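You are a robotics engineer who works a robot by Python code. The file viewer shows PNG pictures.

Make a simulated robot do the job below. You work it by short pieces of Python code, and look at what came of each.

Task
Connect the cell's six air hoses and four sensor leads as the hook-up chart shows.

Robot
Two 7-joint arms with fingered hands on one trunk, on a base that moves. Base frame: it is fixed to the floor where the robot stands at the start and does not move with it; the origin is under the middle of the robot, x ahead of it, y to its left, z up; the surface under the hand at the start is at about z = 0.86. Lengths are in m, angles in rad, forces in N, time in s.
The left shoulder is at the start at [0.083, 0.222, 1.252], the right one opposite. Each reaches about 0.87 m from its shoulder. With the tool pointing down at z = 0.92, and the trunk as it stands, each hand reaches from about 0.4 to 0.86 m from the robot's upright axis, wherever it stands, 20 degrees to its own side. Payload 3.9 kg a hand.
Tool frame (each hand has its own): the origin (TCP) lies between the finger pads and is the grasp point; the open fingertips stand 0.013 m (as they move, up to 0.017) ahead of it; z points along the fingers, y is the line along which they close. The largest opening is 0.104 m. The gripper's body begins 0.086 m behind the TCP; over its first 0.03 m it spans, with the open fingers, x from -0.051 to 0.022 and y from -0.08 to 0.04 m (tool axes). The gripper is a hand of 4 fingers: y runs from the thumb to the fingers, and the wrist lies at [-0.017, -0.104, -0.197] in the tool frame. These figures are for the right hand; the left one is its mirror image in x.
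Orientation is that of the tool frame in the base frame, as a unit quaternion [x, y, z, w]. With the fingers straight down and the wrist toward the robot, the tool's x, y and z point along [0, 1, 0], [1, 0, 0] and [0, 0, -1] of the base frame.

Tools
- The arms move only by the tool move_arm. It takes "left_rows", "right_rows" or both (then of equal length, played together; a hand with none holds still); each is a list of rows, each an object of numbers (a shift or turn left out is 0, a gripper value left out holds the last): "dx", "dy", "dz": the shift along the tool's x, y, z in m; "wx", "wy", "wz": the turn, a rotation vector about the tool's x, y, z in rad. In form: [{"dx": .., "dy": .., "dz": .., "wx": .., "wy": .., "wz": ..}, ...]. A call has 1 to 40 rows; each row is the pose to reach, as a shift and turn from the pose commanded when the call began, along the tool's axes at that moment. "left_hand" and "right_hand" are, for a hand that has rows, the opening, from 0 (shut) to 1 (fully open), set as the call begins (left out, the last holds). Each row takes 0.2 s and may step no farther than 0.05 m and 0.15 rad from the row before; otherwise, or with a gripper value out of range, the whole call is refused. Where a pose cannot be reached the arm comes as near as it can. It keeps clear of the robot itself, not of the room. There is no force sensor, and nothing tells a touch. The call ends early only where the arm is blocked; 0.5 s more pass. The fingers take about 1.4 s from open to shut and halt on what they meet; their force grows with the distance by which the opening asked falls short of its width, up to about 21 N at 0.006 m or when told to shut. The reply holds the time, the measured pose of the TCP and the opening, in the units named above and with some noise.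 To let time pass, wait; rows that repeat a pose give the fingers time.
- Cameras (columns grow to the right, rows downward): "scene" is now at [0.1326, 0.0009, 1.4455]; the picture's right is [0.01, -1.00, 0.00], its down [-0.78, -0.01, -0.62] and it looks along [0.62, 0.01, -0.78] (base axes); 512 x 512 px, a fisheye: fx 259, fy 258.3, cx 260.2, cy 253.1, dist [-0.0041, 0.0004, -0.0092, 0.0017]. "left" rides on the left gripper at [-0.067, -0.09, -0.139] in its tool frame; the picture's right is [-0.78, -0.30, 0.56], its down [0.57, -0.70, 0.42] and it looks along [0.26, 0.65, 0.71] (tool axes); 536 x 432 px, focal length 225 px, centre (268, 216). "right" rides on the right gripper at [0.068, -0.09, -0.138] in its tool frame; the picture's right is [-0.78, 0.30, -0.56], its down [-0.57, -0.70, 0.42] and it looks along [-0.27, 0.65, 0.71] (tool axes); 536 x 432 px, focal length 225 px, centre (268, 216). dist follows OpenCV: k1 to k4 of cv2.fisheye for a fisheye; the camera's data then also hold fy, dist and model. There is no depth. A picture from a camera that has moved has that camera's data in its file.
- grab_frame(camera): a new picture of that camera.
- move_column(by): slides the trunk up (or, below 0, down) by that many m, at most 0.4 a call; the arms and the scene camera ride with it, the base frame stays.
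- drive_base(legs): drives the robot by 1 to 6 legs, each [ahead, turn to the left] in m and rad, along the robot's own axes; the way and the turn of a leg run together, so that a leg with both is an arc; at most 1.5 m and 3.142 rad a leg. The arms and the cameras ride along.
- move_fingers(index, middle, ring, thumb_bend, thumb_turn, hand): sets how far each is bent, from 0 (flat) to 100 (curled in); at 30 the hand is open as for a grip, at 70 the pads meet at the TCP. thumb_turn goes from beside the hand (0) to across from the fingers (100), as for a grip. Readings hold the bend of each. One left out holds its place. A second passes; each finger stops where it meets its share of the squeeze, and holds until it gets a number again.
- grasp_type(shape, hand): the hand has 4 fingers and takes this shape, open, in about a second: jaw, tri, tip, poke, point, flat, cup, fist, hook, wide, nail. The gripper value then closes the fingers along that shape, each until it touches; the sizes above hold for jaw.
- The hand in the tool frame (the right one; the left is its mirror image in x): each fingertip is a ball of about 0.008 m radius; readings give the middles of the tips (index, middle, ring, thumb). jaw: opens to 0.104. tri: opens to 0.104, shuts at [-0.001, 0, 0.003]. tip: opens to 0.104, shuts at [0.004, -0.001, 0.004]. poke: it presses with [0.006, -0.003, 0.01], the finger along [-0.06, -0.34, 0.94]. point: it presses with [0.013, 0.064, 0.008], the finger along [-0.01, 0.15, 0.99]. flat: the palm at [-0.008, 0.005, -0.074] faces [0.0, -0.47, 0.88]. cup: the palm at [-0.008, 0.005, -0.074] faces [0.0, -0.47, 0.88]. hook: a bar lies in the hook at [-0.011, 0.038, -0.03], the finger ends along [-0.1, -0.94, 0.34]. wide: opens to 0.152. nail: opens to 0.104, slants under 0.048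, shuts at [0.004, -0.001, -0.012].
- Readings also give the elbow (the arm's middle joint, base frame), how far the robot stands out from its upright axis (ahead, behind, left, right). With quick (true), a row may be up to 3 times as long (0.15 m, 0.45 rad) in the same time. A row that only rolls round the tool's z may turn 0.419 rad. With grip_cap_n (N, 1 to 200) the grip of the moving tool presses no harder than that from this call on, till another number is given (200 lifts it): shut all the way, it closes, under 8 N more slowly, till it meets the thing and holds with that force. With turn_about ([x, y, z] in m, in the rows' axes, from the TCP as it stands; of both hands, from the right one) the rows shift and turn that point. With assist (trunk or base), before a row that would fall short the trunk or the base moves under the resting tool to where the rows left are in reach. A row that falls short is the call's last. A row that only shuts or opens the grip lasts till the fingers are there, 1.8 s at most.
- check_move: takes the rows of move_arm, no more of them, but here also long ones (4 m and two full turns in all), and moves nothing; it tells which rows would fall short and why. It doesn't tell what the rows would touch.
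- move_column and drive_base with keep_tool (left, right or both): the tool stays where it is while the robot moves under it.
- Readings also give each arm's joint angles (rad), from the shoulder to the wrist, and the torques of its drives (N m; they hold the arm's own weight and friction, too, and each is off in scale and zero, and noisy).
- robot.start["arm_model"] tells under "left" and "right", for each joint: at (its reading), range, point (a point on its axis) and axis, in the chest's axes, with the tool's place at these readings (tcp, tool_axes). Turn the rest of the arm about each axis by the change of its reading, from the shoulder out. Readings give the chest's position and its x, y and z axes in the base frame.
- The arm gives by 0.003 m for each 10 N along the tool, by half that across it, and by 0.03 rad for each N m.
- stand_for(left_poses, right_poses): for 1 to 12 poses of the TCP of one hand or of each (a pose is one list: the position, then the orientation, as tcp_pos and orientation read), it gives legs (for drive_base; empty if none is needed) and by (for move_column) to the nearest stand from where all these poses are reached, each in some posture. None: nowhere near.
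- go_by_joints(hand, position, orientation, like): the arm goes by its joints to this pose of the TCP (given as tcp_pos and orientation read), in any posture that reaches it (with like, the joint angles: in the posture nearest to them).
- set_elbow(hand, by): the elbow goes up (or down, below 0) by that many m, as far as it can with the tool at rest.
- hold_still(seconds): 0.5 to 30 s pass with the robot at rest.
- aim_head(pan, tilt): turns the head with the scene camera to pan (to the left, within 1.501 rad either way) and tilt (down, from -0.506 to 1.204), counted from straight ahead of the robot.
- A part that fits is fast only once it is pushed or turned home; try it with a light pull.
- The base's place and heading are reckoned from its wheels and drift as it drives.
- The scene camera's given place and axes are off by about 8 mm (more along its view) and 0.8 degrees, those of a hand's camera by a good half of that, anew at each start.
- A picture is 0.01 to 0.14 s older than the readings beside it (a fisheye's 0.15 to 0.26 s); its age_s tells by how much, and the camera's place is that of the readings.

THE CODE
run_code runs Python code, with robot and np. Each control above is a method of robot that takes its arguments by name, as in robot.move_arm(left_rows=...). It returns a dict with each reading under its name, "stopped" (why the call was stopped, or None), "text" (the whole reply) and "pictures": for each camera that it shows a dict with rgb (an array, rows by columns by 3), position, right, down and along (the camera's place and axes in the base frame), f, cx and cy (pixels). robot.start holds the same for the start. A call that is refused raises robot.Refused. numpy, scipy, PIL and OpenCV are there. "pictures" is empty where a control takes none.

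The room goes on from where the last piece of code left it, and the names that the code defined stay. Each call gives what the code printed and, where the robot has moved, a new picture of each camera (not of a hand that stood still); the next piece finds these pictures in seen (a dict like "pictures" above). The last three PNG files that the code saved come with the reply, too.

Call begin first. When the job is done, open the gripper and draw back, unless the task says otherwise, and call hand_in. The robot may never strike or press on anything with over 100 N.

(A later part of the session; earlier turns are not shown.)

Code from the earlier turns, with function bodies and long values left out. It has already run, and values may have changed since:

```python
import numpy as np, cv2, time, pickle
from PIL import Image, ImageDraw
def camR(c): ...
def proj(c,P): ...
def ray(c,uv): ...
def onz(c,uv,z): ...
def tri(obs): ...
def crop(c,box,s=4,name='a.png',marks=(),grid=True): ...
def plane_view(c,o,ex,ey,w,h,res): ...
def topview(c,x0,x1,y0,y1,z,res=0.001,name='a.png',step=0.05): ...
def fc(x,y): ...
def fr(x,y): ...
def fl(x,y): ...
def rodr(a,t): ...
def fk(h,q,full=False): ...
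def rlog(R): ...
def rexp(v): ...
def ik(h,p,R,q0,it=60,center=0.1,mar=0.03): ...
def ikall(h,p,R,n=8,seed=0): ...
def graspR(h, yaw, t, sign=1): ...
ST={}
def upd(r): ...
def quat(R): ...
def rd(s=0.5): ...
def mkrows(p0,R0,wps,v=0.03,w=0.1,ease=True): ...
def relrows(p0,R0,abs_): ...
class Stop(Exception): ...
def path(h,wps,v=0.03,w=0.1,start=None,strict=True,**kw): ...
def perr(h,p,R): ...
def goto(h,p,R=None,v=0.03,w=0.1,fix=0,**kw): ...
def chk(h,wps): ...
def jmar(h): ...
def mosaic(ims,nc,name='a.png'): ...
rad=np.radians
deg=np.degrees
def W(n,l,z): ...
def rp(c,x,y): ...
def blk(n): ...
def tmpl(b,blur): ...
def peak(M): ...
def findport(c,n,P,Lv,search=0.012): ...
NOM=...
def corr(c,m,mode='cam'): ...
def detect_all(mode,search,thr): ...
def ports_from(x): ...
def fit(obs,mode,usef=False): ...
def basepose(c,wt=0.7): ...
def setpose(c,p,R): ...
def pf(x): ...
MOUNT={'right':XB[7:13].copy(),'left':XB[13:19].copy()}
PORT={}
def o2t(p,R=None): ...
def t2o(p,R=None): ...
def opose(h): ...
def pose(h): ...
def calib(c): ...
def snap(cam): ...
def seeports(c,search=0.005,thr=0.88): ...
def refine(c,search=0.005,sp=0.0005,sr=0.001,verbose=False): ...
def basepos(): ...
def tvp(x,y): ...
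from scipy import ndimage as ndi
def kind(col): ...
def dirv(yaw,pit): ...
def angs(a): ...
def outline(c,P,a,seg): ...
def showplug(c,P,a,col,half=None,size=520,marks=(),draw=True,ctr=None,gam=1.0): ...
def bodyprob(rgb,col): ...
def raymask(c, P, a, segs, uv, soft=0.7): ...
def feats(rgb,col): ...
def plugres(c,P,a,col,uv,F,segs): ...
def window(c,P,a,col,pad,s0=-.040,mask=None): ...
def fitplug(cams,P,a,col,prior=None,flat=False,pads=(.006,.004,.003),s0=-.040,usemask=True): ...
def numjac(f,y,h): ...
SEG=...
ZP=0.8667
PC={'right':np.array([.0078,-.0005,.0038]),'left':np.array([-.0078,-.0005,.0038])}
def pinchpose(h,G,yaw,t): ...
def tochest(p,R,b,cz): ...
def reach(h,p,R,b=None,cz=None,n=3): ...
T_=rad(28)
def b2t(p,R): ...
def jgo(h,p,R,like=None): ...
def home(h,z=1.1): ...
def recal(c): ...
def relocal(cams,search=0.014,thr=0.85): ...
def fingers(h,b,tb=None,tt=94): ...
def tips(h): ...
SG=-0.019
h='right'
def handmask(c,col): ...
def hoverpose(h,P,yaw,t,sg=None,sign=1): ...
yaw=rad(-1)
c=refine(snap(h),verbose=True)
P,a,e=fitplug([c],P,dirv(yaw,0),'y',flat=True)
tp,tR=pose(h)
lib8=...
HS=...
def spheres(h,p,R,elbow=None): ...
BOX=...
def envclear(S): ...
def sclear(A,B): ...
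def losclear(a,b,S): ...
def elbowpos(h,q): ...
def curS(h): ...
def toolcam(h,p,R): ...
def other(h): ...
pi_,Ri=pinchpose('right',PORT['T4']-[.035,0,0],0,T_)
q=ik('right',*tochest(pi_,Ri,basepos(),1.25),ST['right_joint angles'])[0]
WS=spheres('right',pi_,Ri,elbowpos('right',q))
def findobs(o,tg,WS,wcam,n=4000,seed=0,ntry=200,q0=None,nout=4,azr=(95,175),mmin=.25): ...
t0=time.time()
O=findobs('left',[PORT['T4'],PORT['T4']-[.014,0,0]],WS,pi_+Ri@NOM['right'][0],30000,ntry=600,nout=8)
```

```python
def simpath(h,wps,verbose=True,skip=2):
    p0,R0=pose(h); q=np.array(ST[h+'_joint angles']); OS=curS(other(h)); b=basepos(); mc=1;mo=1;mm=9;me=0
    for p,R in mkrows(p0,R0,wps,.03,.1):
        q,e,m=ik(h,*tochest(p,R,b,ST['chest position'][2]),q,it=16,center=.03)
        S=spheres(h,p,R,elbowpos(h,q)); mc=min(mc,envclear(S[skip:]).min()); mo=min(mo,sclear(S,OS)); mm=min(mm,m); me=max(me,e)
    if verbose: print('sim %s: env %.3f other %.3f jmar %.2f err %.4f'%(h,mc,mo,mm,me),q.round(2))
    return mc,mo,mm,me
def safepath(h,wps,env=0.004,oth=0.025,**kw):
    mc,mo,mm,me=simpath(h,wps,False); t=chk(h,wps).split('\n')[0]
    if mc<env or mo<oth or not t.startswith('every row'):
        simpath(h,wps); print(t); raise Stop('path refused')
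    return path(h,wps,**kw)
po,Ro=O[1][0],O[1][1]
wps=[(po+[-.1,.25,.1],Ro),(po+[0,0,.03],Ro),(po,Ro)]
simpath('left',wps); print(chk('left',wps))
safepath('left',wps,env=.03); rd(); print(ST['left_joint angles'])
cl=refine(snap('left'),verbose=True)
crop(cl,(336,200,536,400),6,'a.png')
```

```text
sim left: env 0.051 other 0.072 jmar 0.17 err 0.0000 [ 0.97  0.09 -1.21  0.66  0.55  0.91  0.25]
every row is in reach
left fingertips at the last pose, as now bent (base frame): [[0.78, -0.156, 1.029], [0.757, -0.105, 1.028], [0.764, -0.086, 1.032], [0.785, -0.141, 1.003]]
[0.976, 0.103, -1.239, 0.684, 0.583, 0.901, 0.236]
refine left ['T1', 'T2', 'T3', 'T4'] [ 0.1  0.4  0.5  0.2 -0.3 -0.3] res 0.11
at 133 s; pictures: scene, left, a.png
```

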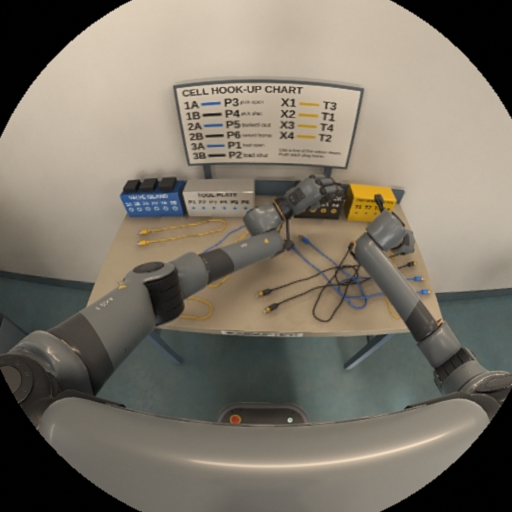

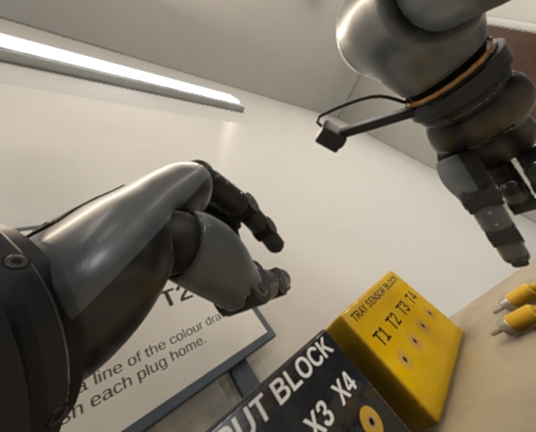

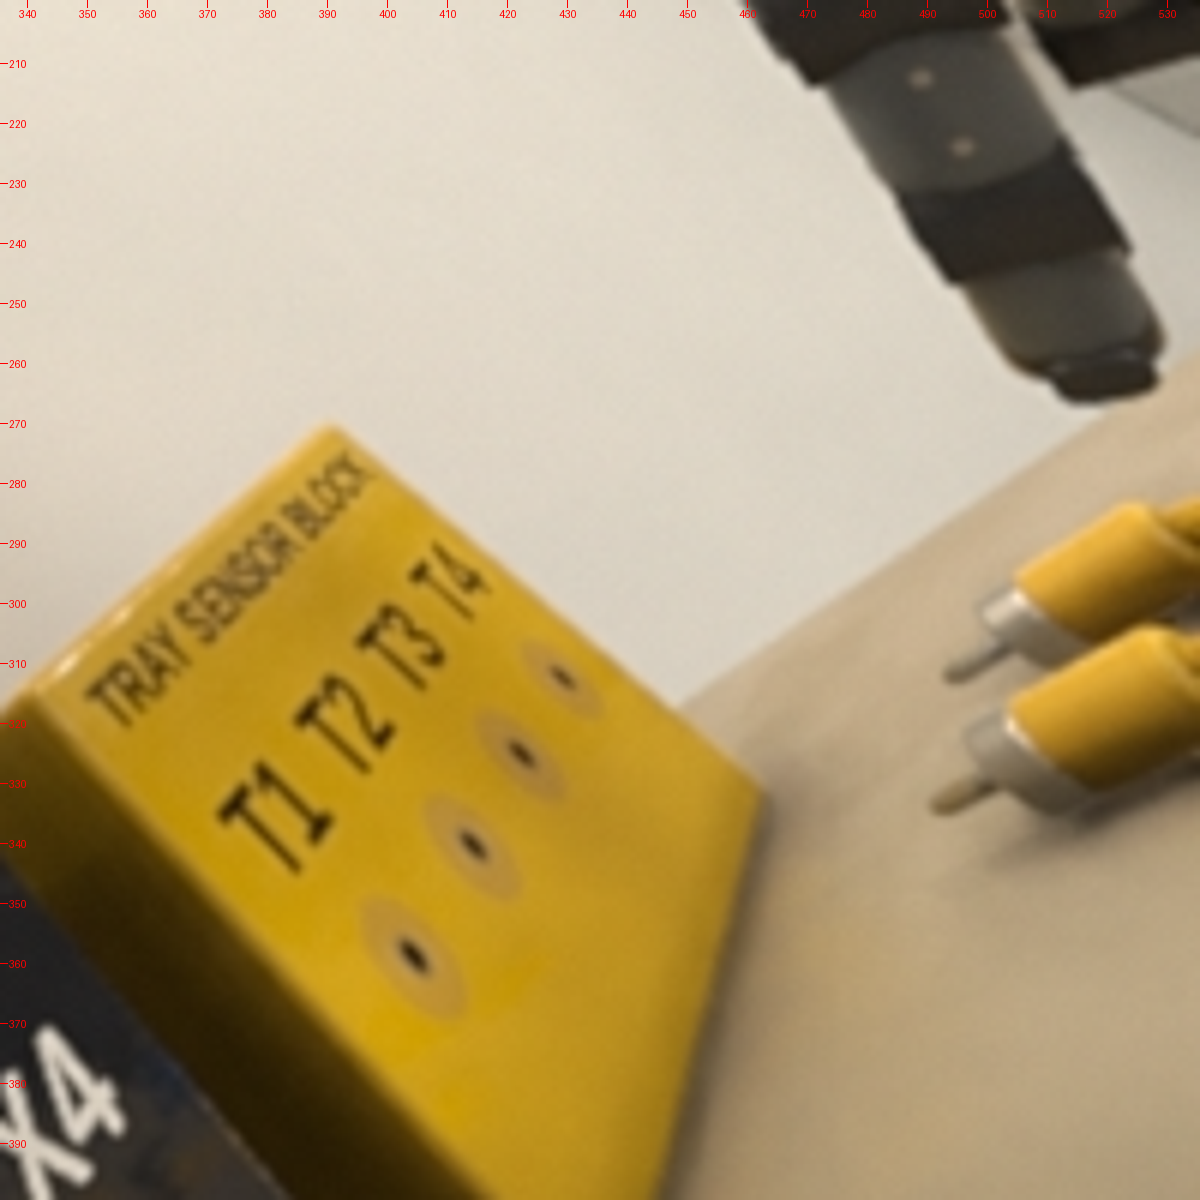

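```python
def look(c,T,half=0.04,size=520,up=(0,0,1)):
    T=np.array(T,float); al=T-c['position']; d=np.linalg.norm(al); al/=d
    rt=np.cross(al,up); rt/=np.linalg.norm(rt); dn=np.cross(al,rt)
    res=2*half/size
    im=plane_view(c,T-(rt+dn)*res*(size-1)/2,rt,dn,size,size,res)
    return dict(rgb=im,position=c['position'],right=rt,down=dn,along=al,f=d/res,cx=(size-1)/2,cy=(size-1)/2)
def view(c,T,half=0.04,size=520,plugs=(),marks=(),gam=1.0,up=None):
    if up is None:
        al=np.array(T)-c['position']; up=(1,0,0) if abs(al[2])>0.7*np.linalg.norm(al) else (0,0,1)
    v=look(c,T,half,size,up); im=v['rgb']
    if gam!=1: im=(255*(im/255.)**gam).astype(np.uint8)
    for P,a,col in plugs:
        for sg in SEG[kind(col)]: cv2.polylines(im,[np.round(outline(v,P,a,sg)*8).astype(np.int32)],True,(255,0,255),1,cv2.LINE_AA,3)
    for m in marks:
        q=proj(v,m)[0]; cv2.drawMarker(im,(int(round(q[0])),int(round(q[1]))),(0,255,0),cv2.MARKER_CROSS,9,1)
    return im
def tipsW(h):
    tp,tR=pose(h); return [tp+tR@f for f in tips(h)]
p,R=pose('left'); c0=cl['position']; Q=rexp(cl['down']*rad(12))
safepath('left',[(c0+Q@(p-c0),Q@R)],env=.03)
P=P+a*0.001; yaw=angs(a)[0]
G=P+SG*a; G[2]=0.8685
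p,R=pinchpose(h,G,yaw,T_)
safepath(h,[(p+[0,0,.022],R)]); goto(h,p+[0,0,.006],R,v=.008,fix=1); rd()
print(perr(h,p,R),tipsW(h))
cr=snap('right'); cl=refine(snap('left'),verbose=True)
mosaic([view(cr,G,.04,700,[(P,a,'y')],tipsW(h)),view(cl,G,.04,700,[(P,a,'y')],tipsW(h))],2)
```

```text
(array([ 0.0001, -0.0002, -0.0059]), array([ 0.0028, -0.0002, -0.0015])) [array([-0.083 , -0.6018,  0.8746]), array([-0.0829, -0.5485,  0.8759])]
refine left ['X4', 'T1', 'T2', 'T3', 'T4'] [-0.1 -0.5 -0.2  0.7  0.1 -0.1] res 0.07
at 137 s; pictures: scene, right, left, a.png
```

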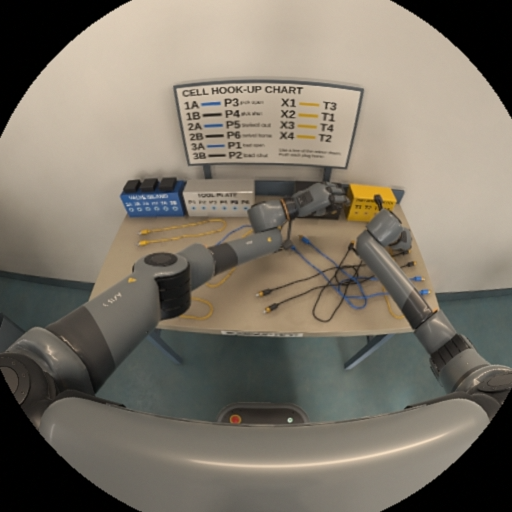

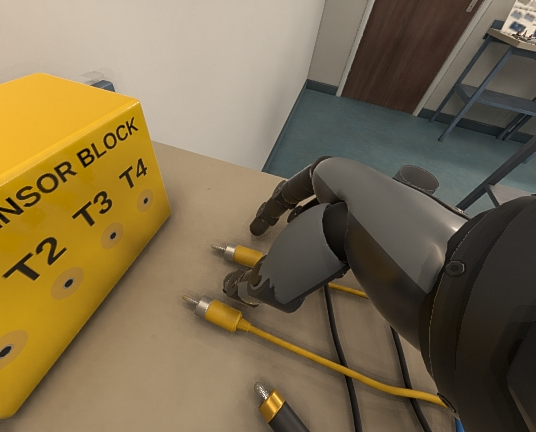

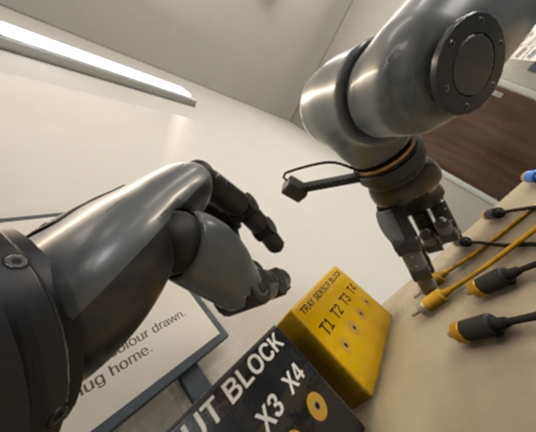

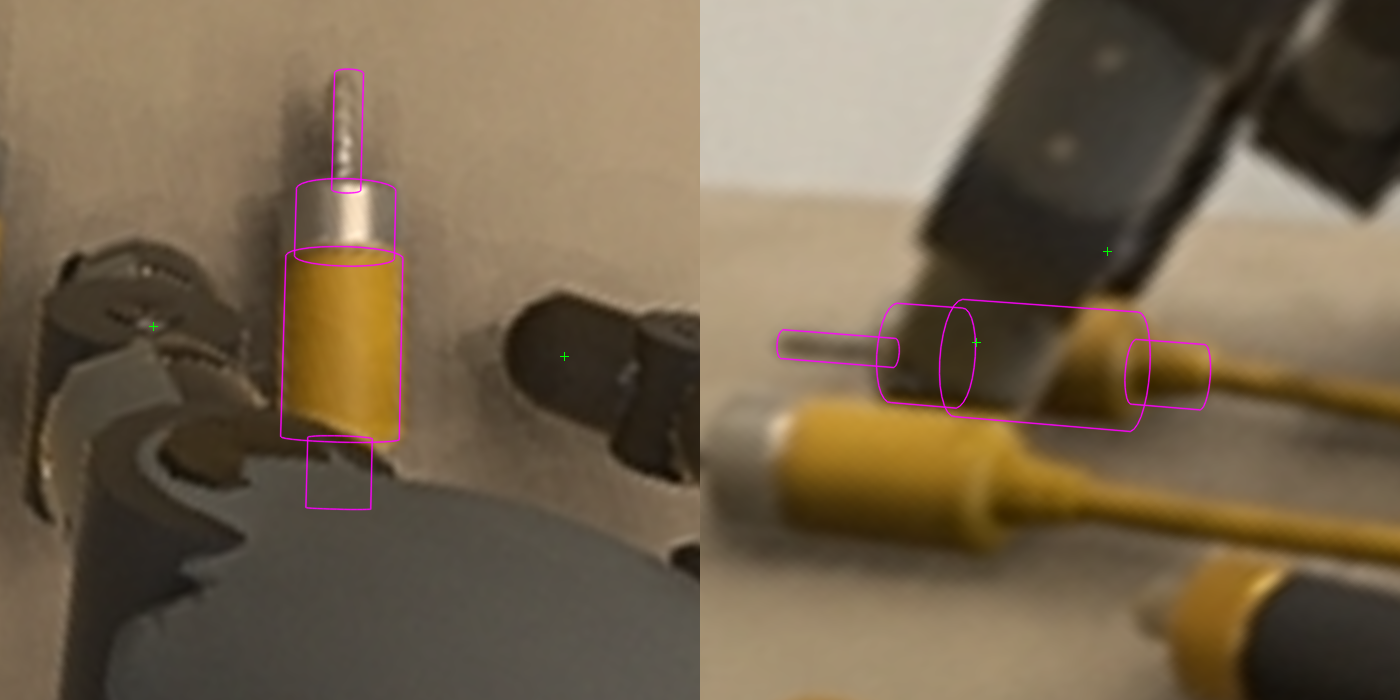

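```python
fingers(h,60)
goto(h,p,R,v=.003,fix=0); rd(); print('down',perr(h,p,R),tipsW(h),ST['right_joint torques'])
cl1=refine(snap('left'))
fingers(h,76); rd(); print('closed',ST['right_bend'],ST['right_gripper_width'],tips(h),tipsW(h),perr(h,p,R))
cr2=snap('right'); cl2=refine(snap('left'))
goto(h,p+[0,0,.015],R,v=.005); rd(); print('up',ST['right_bend'],ST['right_gripper_width'],tips(h))
cr=snap('right'); cl=refine(snap('left'))
mosaic([view(cl1,G,.04,520,[(P,a,'y')]),view(cl2,G,.04,520,[(P,a,'y')]),view(cl,G+[0,0,.015],.04,520,[(P+[0,0,.015],a,'y')],tipsW(h)),view(cr2,G,.04,520,[(P,a,'y')]),view(cr,G+[0,0,.015],.04,520,[(P+[0,0,.015],a,'y')],tipsW(h))],3)
```

```text
down (array([-0.0012, -0.    , -0.0014]), array([-0.0099,  0.0127, -0.0012])) [array([-0.0816, -0.5978,  0.8697]), array([-0.0828, -0.5529,  0.8711])] [11.4, 4.58, 4.52, 4.11, -1.0, -0.03, -0.17]
closed [72.0, 93.0, 95.0, 67.0, 95.0] 0.0032 (array([0.0071, 0.0061, 0.0001]), array([ 0.0085, -0.0106,  0.0032])) [array([-0.0838, -0.5827,  0.8767]), array([-0.0806, -0.5661,  0.8748])] (array([-0.0019,  0.0002, -0.0052]), array([-0.007 ,  0.0181, -0.0005]))
up [73.0, 93.0, 95.0, 67.0, 96.0] 0.0 (array([ 0.007 ,  0.003 , -0.0024]), array([ 0.0079, -0.0097,  0.0018]))
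at 144 s; pictures: scene, right, a.png
```

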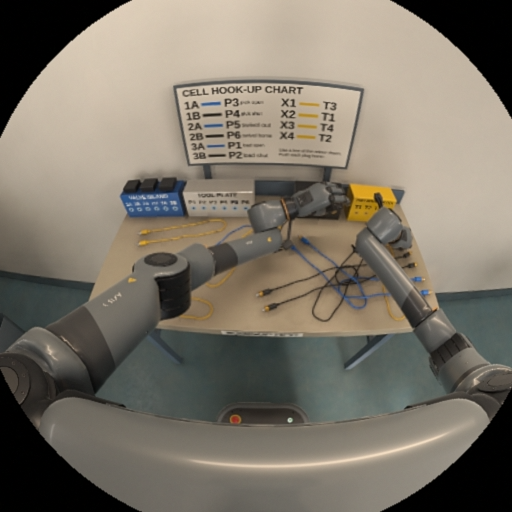

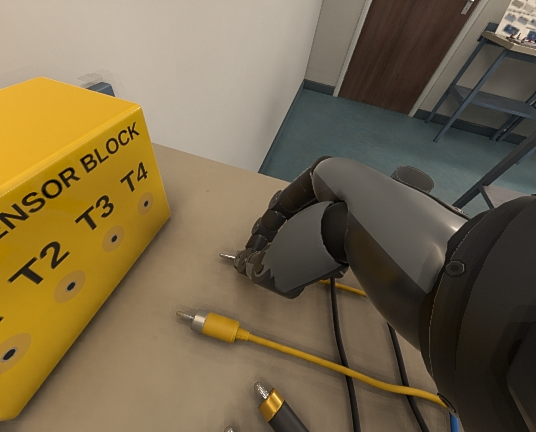

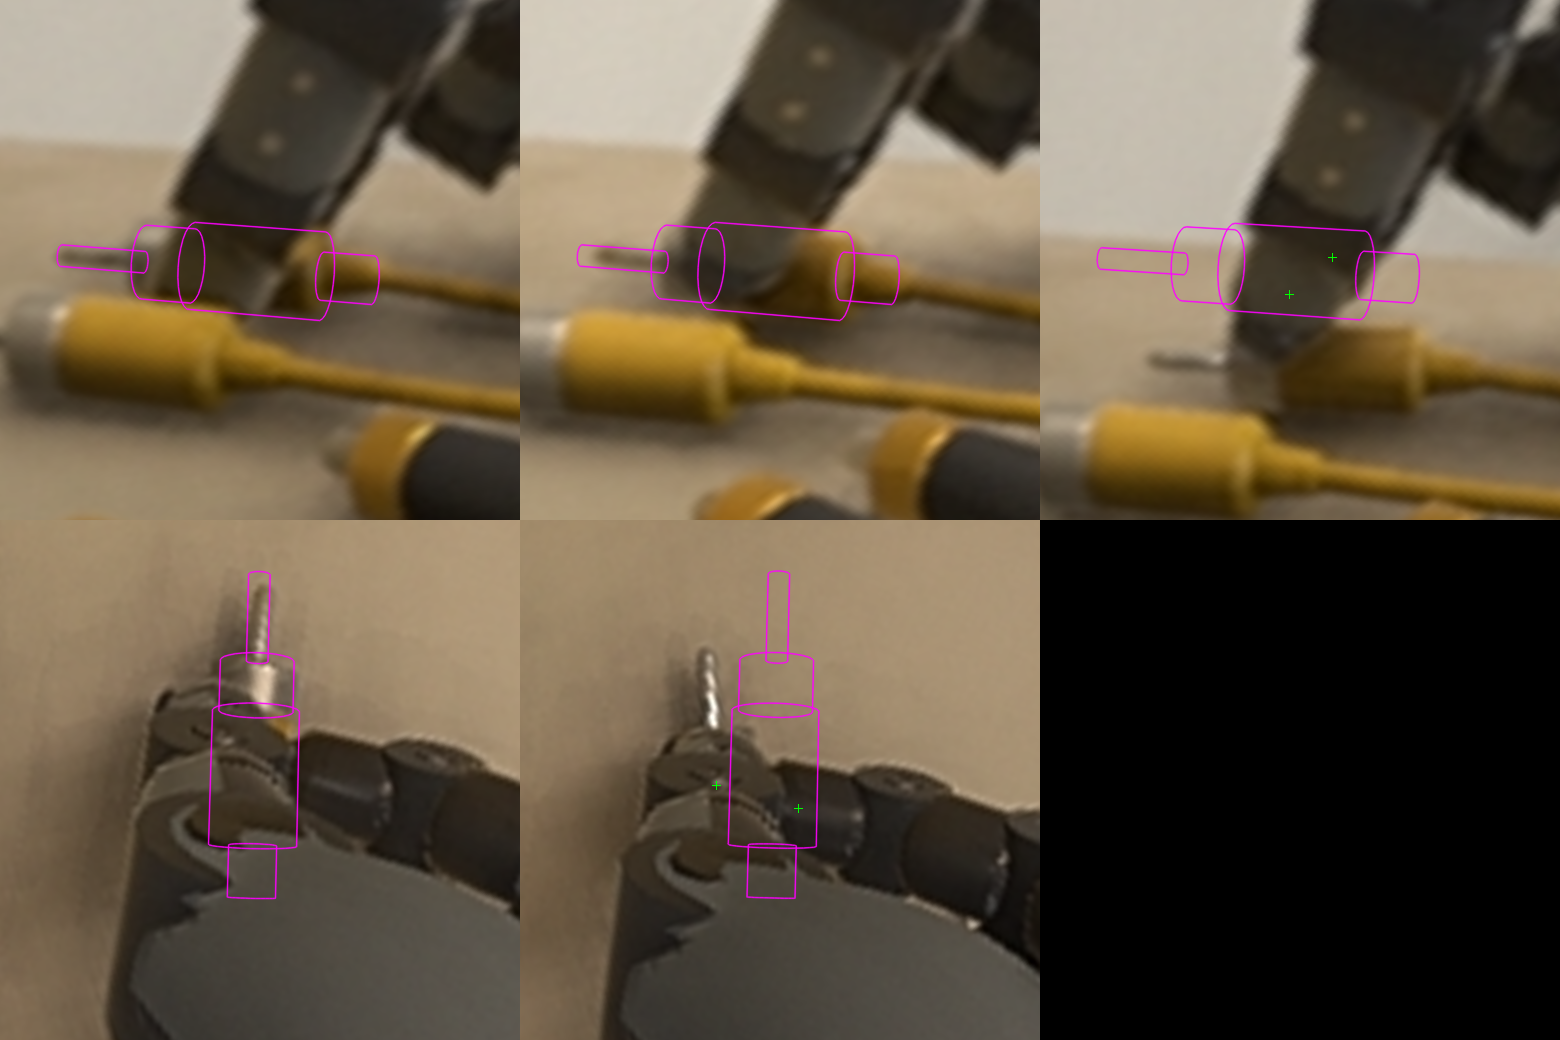

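```python
goto(h,p+[-.01,0,.04],R)
upd(robot.grasp_type(shape='nail',hand=h))
def grip(h,w,cap=None):
    kw={h+'_rows':[{}],h+'_hand':float(np.clip(w/0.104,0,1))}
    if cap: kw['grip_cap_n']=cap
    return upd(robot.move_arm(**kw))
grip(h,.025); rd(); print(ST['right_bend'],tips(h),ST['right_gripper_width'])
PC['right']=np.array([.0045,-.001,-.012])
safepath(h,[hoverpose(h,P,yaw,0)]); rd(); print(ST['right_joint angles'],jmar(h))
c=refine(snap(h),verbose=True)
P,a,e=fitplug([c],P,dirv(yaw,0),'y',flat=True); print(P,deg(angs(a)),e)
cl=refine(snap('left'))
mosaic([view(c,P,.05,700,[(P,a,'y')],tipsW(h)),view(cl,np.mean(tipsW(h),0),.07,700,[(P,a,'y')],tipsW(h))],2)
```

```text
[71.0, 93.0, 95.0, 50.0, 100.0] (array([ 0.0086,  0.0186, -0.0116]), array([ 0.0004, -0.0202, -0.0133])) 0.0239
sim right: env 0.039 other 0.017 jmar 0.15 err 0.0000 [ 0.61  0.49 -0.45  1.22  0.08 -1.86  1.89]
every row is in reach
Traceback (most recent call last):
  File "code33", line 9, in <module>
    safepath(h,[hoverpose(h,P,yaw,0)]); rd(); print(ST['right_joint angles'],jmar(h))
    ~~~~~~~~^^^^^^^^^^^^^^^^^^^^^^^^^^
  File "code30", line 11, in safepath
    simpath(h,wps); print(t); raise Stop('path refused')
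                              ^^^^^^^^^^^^^^^^^^^^^^^^^^
Stop: path refused
at 150 s; pictures: scene, right
```

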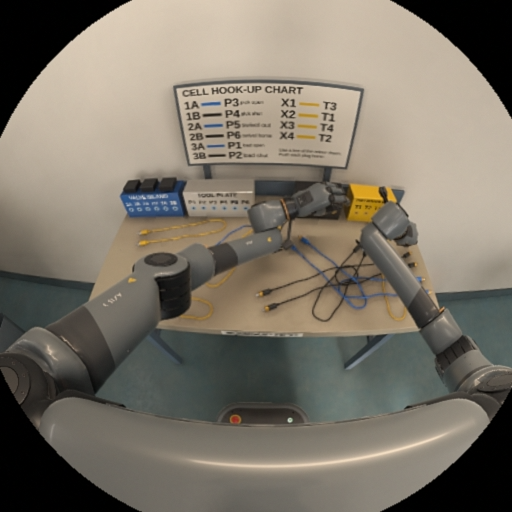

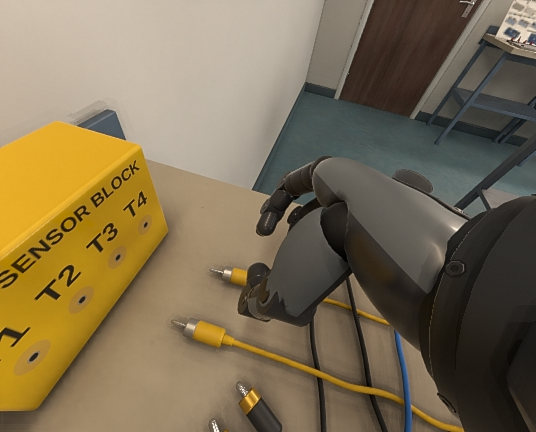

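```python
pl,Rl=pose('left'); safepath('left',[(pl+[-.01,.055,0],Rl)],env=.03)
r=upd(robot.move_column(by=0.03,keep_tool='both')); print(r['stopped'],ST['chest position'],jmar('left'),jmar('right'))
safepath(h,[hoverpose(h,P,yaw,0)]); rd(); print(ST['right_joint angles'],jmar(h))
c=refine(snap(h),verbose=True)
P,a,e=fitplug([c],P,dirv(yaw,0),'y',flat=True); print(P,deg(angs(a)),e)
cl=refine(snap('left'))
mosaic([view(c,P,.05,700,[(P,a,'y')],tipsW(h)),view(cl,np.mean(tipsW(h),0),.07,700,[(P,a,'y')],tipsW(h))],2)
```

```text
None [0.0819, -0.1755, 1.2812] [1.99 0.62 1.16 0.68 2.34 1.06 2.64] [1.46 1.02 2.11 0.98 2.76 0.49 0.75]
[0.606, 0.503, -0.506, 1.176, 0.119, -1.792, 1.948] [1.76 0.9  2.06 1.14 2.74 0.22 1.05]
refine right ['T3'] [ 0.2  0.5 -0.2  0.3 -0.1  0.1] res 0.01
[-0.0741 -0.5722  0.8667] [2.1051 0.0139] 0.07789752945744499
at 153 s; pictures: scene, right, left, a.png
```

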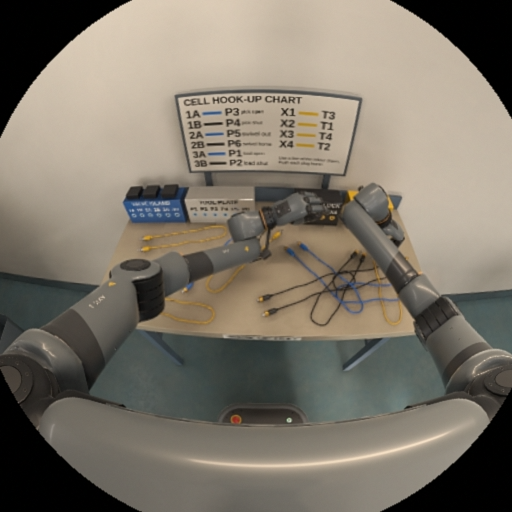

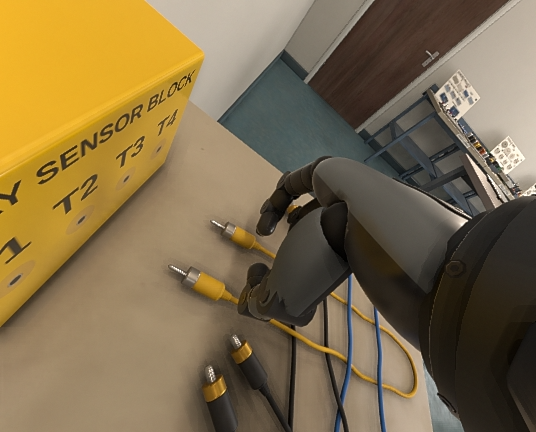

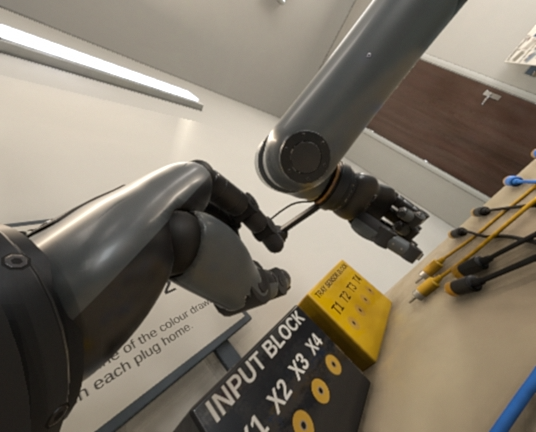

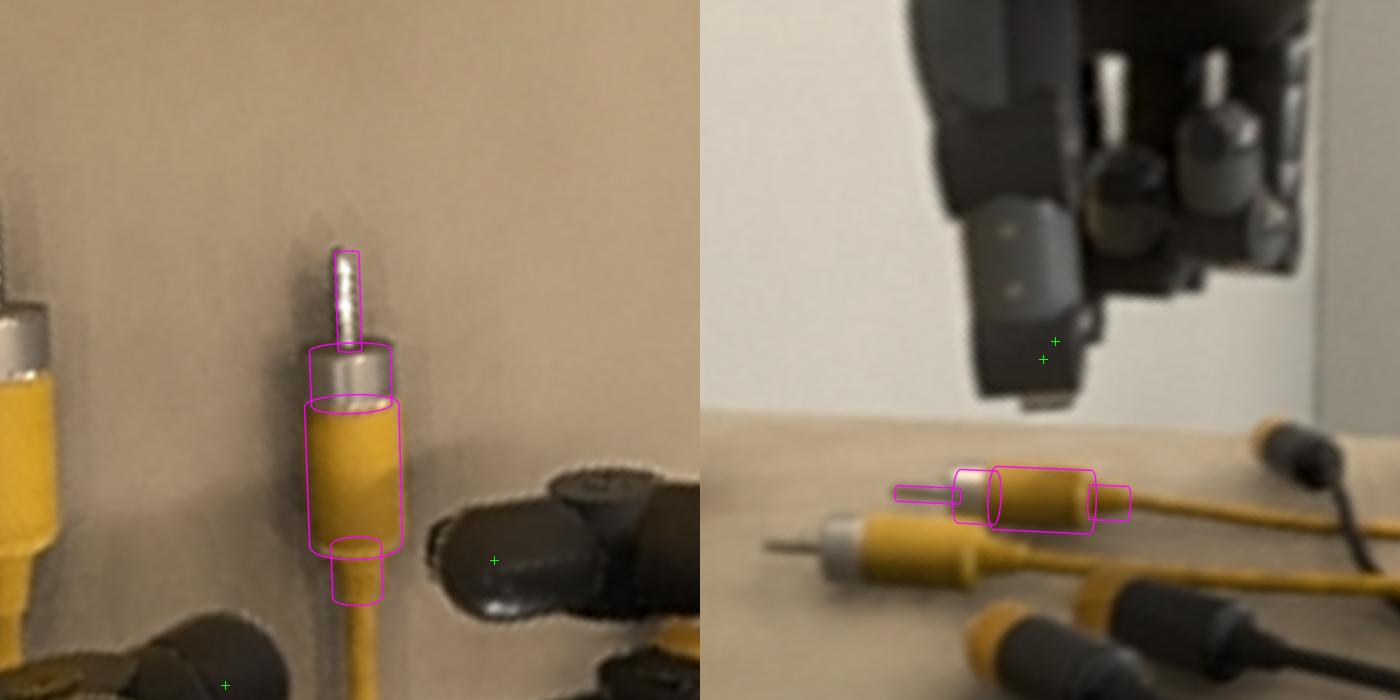

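```python
upd(robot.grasp_type(shape='tip',hand=h)); grip(h,.028,cap=6); fingers(h,60); rd(); print(tips(h))
PC['right']=np.array([.0078,-.0005,.0038])
yaw=angs(a)[0]; G=P+SG*a; G[2]=0.8680
p,R=pinchpose(h,G,yaw,0)
safepath(h,[(p+[0,0,.022],R)]); goto(h,p+[0,0,.005],R,v=.008,fix=1)
for dz in [.003,.0015,0,-.0015]:
    goto(h,p+[0,0,dz],R,v=.003); rd(); print(dz,perr(h,p+[0,0,dz],R),tipsW(h),ST['right_joint torques'])
    if perr(h,p+[0,0,dz],R)[0][2]<-.001: break
cl1=refine(snap('left')); cr1=snap('right')
mosaic([view(cr1,G,.04,700,[(P,a,'y')],tipsW(h)),view(cl1,G,.04,700,[(P,a,'y')],tipsW(h))],2)
```

```text
(array([0.0089, 0.0214, 0.0033]), array([ 0.0074, -0.023 ,  0.0031]))
0.003 (array([-0.0005,  0.0027, -0.0005]), array([ 0.006 , -0.0008, -0.0025])) [array([-0.0907, -0.5974,  0.8721]), array([-0.0939, -0.5531,  0.8721])] [15.95, 6.07, 5.34, 4.31, -1.52, -0.02, -0.01]
0.0015 (array([-0.0004, -0.0018,  0.0002]), array([-0.0022, -0.0017, -0.0025])) [array([-0.0908, -0.5929,  0.8697]), array([-0.094 , -0.5486,  0.87  ])] [16.4, 5.87, 4.87, 4.73, -1.5, -0.06, 0.02]
0 (array([ 0.0012, -0.0002, -0.0015]), array([0.0022, 0.0017, 0.0057])) [array([-0.0926, -0.5945,  0.8701]), array([-0.0942, -0.55  ,  0.87  ])] [15.53, 5.02, 4.38, 3.81, -1.32, 0.15, 0.06]
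at 164 s; pictures: scene, right, a.png
```

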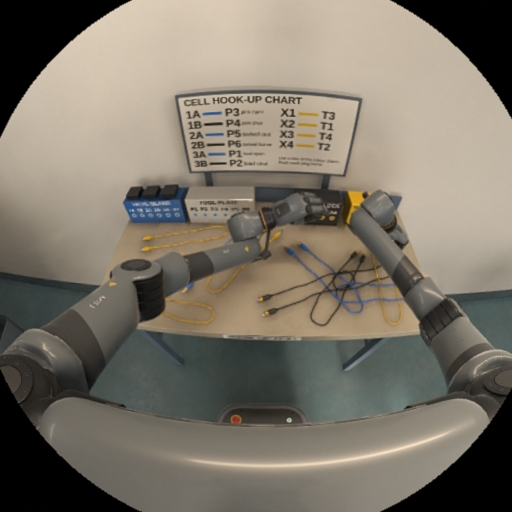

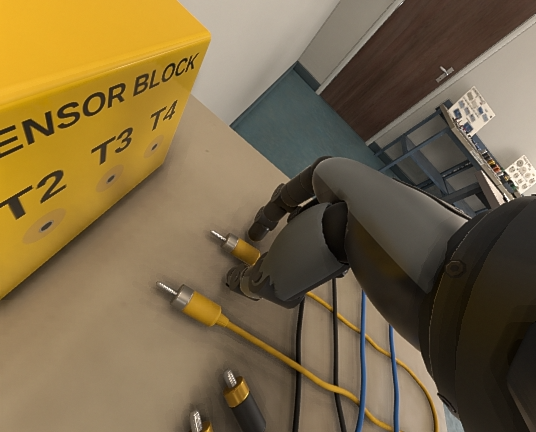

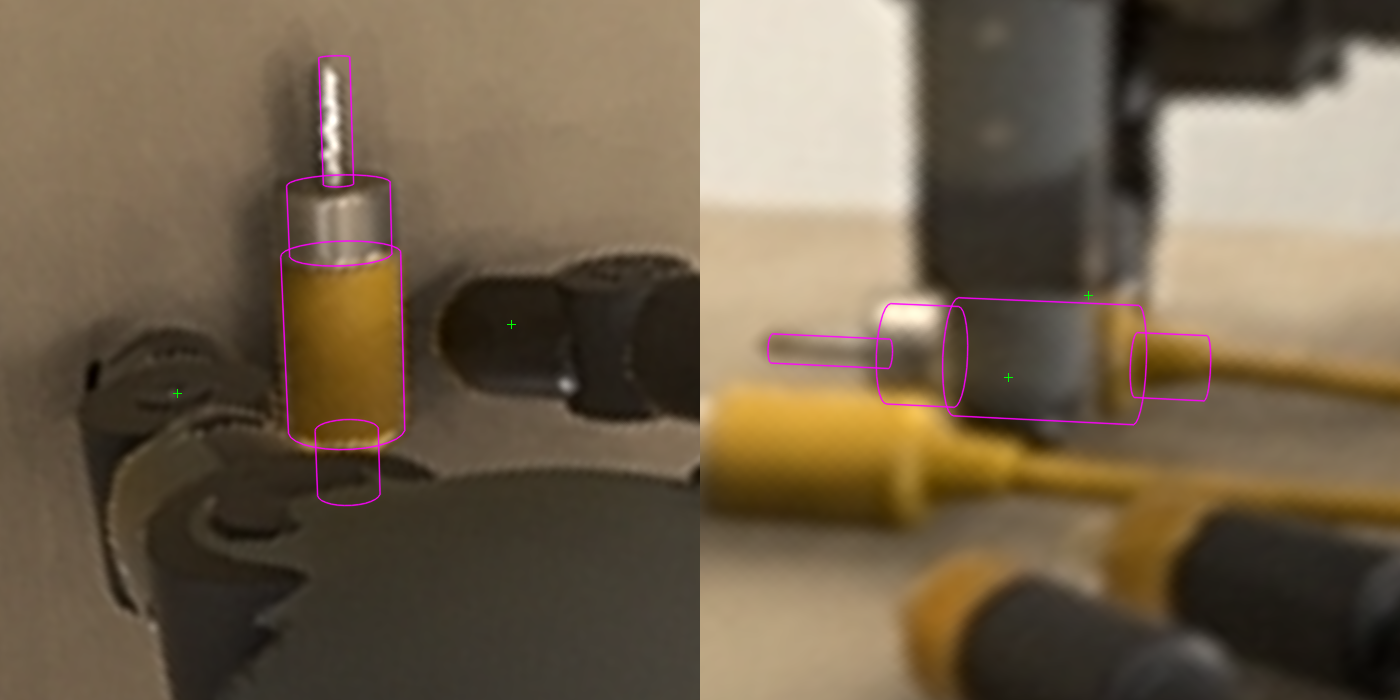

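```python
fingers(h,72); print('closed',ST['right_bend'],ST['right_gripper_width'],tips(h),tipsW(h),perr(h,p,R))
cr2=snap('right'); cl2=refine(snap('left'))
goto(h,p+[0,0,.015],R,v=.006); print('up',ST['right_bend'],ST['right_gripper_width'],tips(h))
cr=snap('right'); cl=refine(snap('left'))
mosaic([view(cr2,G,.04,600,[(P,a,'y')]),view(cl2,G,.04,600,[(P,a,'y')]),view(cr,G+[0,0,.015],.04,600,[(P+[0,0,.015],a,'y')],tipsW(h)),view(cl,G+[0,0,.015],.04,600,[(P+[0,0,.015],a,'y')],tipsW(h))],2)
```

```text
closed [65.0, 93.0, 95.0, 60.0, 97.0] 0.0227 (array([0.0082, 0.0141, 0.0038]), array([ 0.0052, -0.0227,  0.0032])) [array([-0.0937, -0.5883,  0.8694]), array([-0.098 , -0.5516,  0.8701])] (array([ 0.0014,  0.0008, -0.0014]), array([-0.0037,  0.0025,  0.0017]))
up [72.0, 93.0, 95.0, 61.0, 97.0] 0.0132 (array([0.007 , 0.0046, 0.0016]), array([ 0.0046, -0.0226,  0.0037]))
at 166 s; pictures: scene, right, a.png
```

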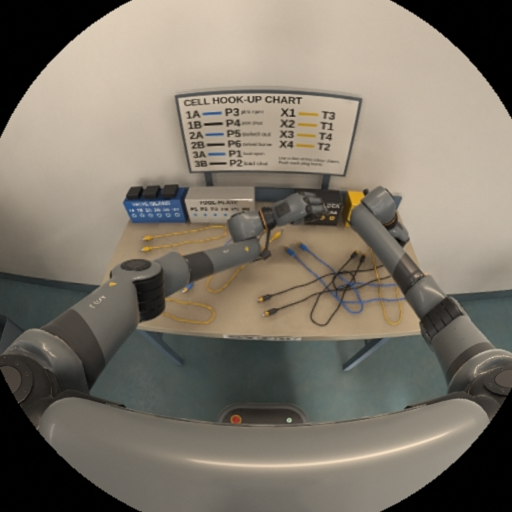

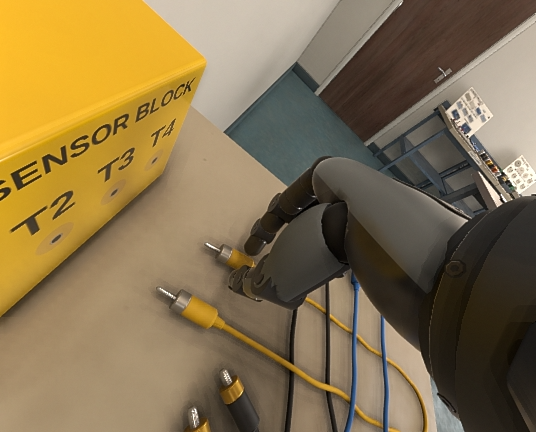

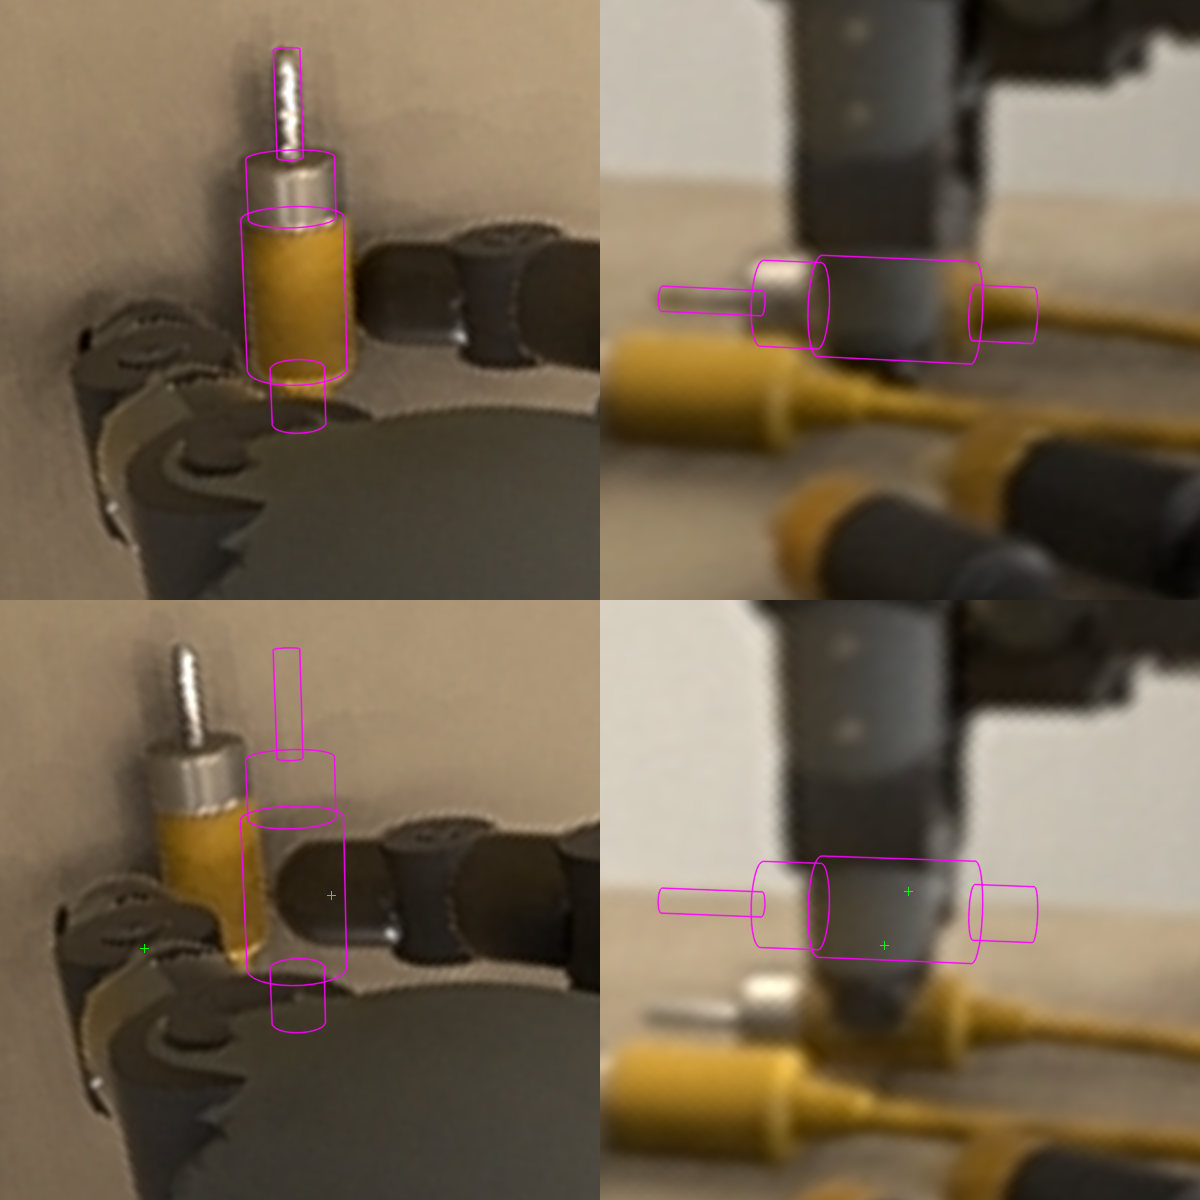

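```python
goto(h,p+[-.01,0,.05],R)
pl,Rl=pose('left'); cl=snap('left'); c0=cl['position']; Q=rexp(cl['down']*rad(0))
upd(robot.grasp_type(shape='tip',hand=h)); grip(h,.0134)
Gv=np.array([-.185,-.39,.95])
print(proj(cl,Gv))
wps=[pinchpose(h,[-.2,-.52,.97],rad(60),0),pinchpose(h,Gv,rad(90),0)]
simpath(h,wps); print(chk(h,wps))
```

```text
[[430.6425 177.1441]]
sim right: env 0.077 other 0.045 jmar 0.19 err 0.0000 [ 0.29  0.95 -0.64  2.11  0.4  -1.25  0.98]
every row is in reach
right fingertips at the last pose, as now bent (base frame): [[0.674, -0.199, 0.951], [0.667, -0.221, 1.001], [0.669, -0.241, 1.009], [0.654, -0.213, 0.952]]
at 171 s; pictures: scene, right
```

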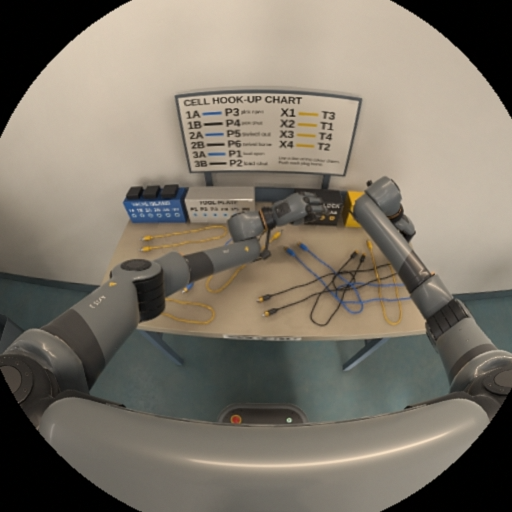

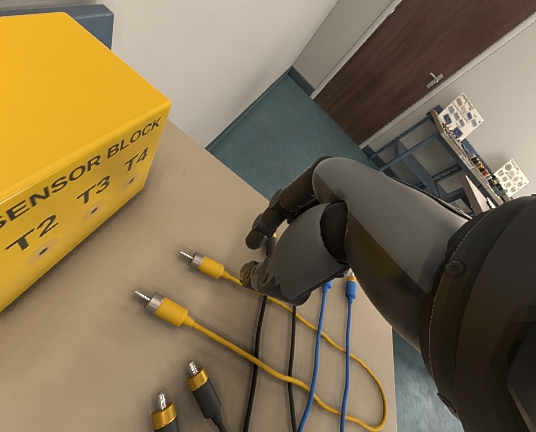

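```python
safepath(h,wps); rd()
def handplane(c,h,x=0.007):
    tp,tR=pose(h); res=.00025
    im=plane_view(c,tp+tR@[x,.07,-.075],-tR[:,1],tR[:,2],560,400,res); im=(255*(im/255.)**0.6).astype(np.uint8)
    I=Image.fromarray(im); D=ImageDraw.Draw(I)
    for y in np.arange(-.06,.061,.01):
        for z in np.arange(-.07,.021,.01): X=(.07-y)/res;Y=(z+.075)/res; D.ellipse([X-1,Y-1,X+1,Y+1],fill=(255,0,0))
        D.text(((.07-y)/res-8,2),'%d'%round(y*1000),fill=(255,0,0))
    for z in np.arange(-.07,.021,.01): D.text((2,(z+.075)/res-5),'%d'%round(z*1000),fill=(255,0,0))
    for f in tips(h): X=(.07-f[1])/res;Y=(f[2]+.075)/res; D.ellipse([X-32,Y-32,X+32,Y+32],outline=(0,255,0))
    return I
ims=[]
for sh,w in [('tip',.0134),('nail',.0134),('tip',.028),('nail',.024)]:
    upd(robot.grasp_type(shape=sh,hand=h)); grip(h,w,cap=200); rd(); print(sh,w,ST['right_bend'],tips(h)); ims.append(handplane(snap('left'),h))
mosaic([i.resize((784,560),Image.BICUBIC) for i in ims],2)
```

```text
tip 0.0134 [65.0, 93.0, 95.0, 65.0, 100.0] (array([0.0081, 0.0143, 0.0043]), array([-0.0004, -0.0159,  0.0022]))
nail 0.0134 [73.0, 93.0, 95.0, 50.0, 100.0] (array([ 0.0081,  0.0143, -0.0125]), array([ 0.0012, -0.0156, -0.0128]))
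tip 0.028 [60.0, 93.0, 95.0, 60.0, 100.0] (array([0.0094, 0.0216, 0.0037]), array([ 0.0005, -0.0228,  0.004 ]))
nail 0.024 [72.0, 93.0, 95.0, 50.0, 100.0] (array([ 0.009 ,  0.0191, -0.0124]), array([ 0.001 , -0.0201, -0.0137]))
at 188 s; pictures: scene, right, a.png
```

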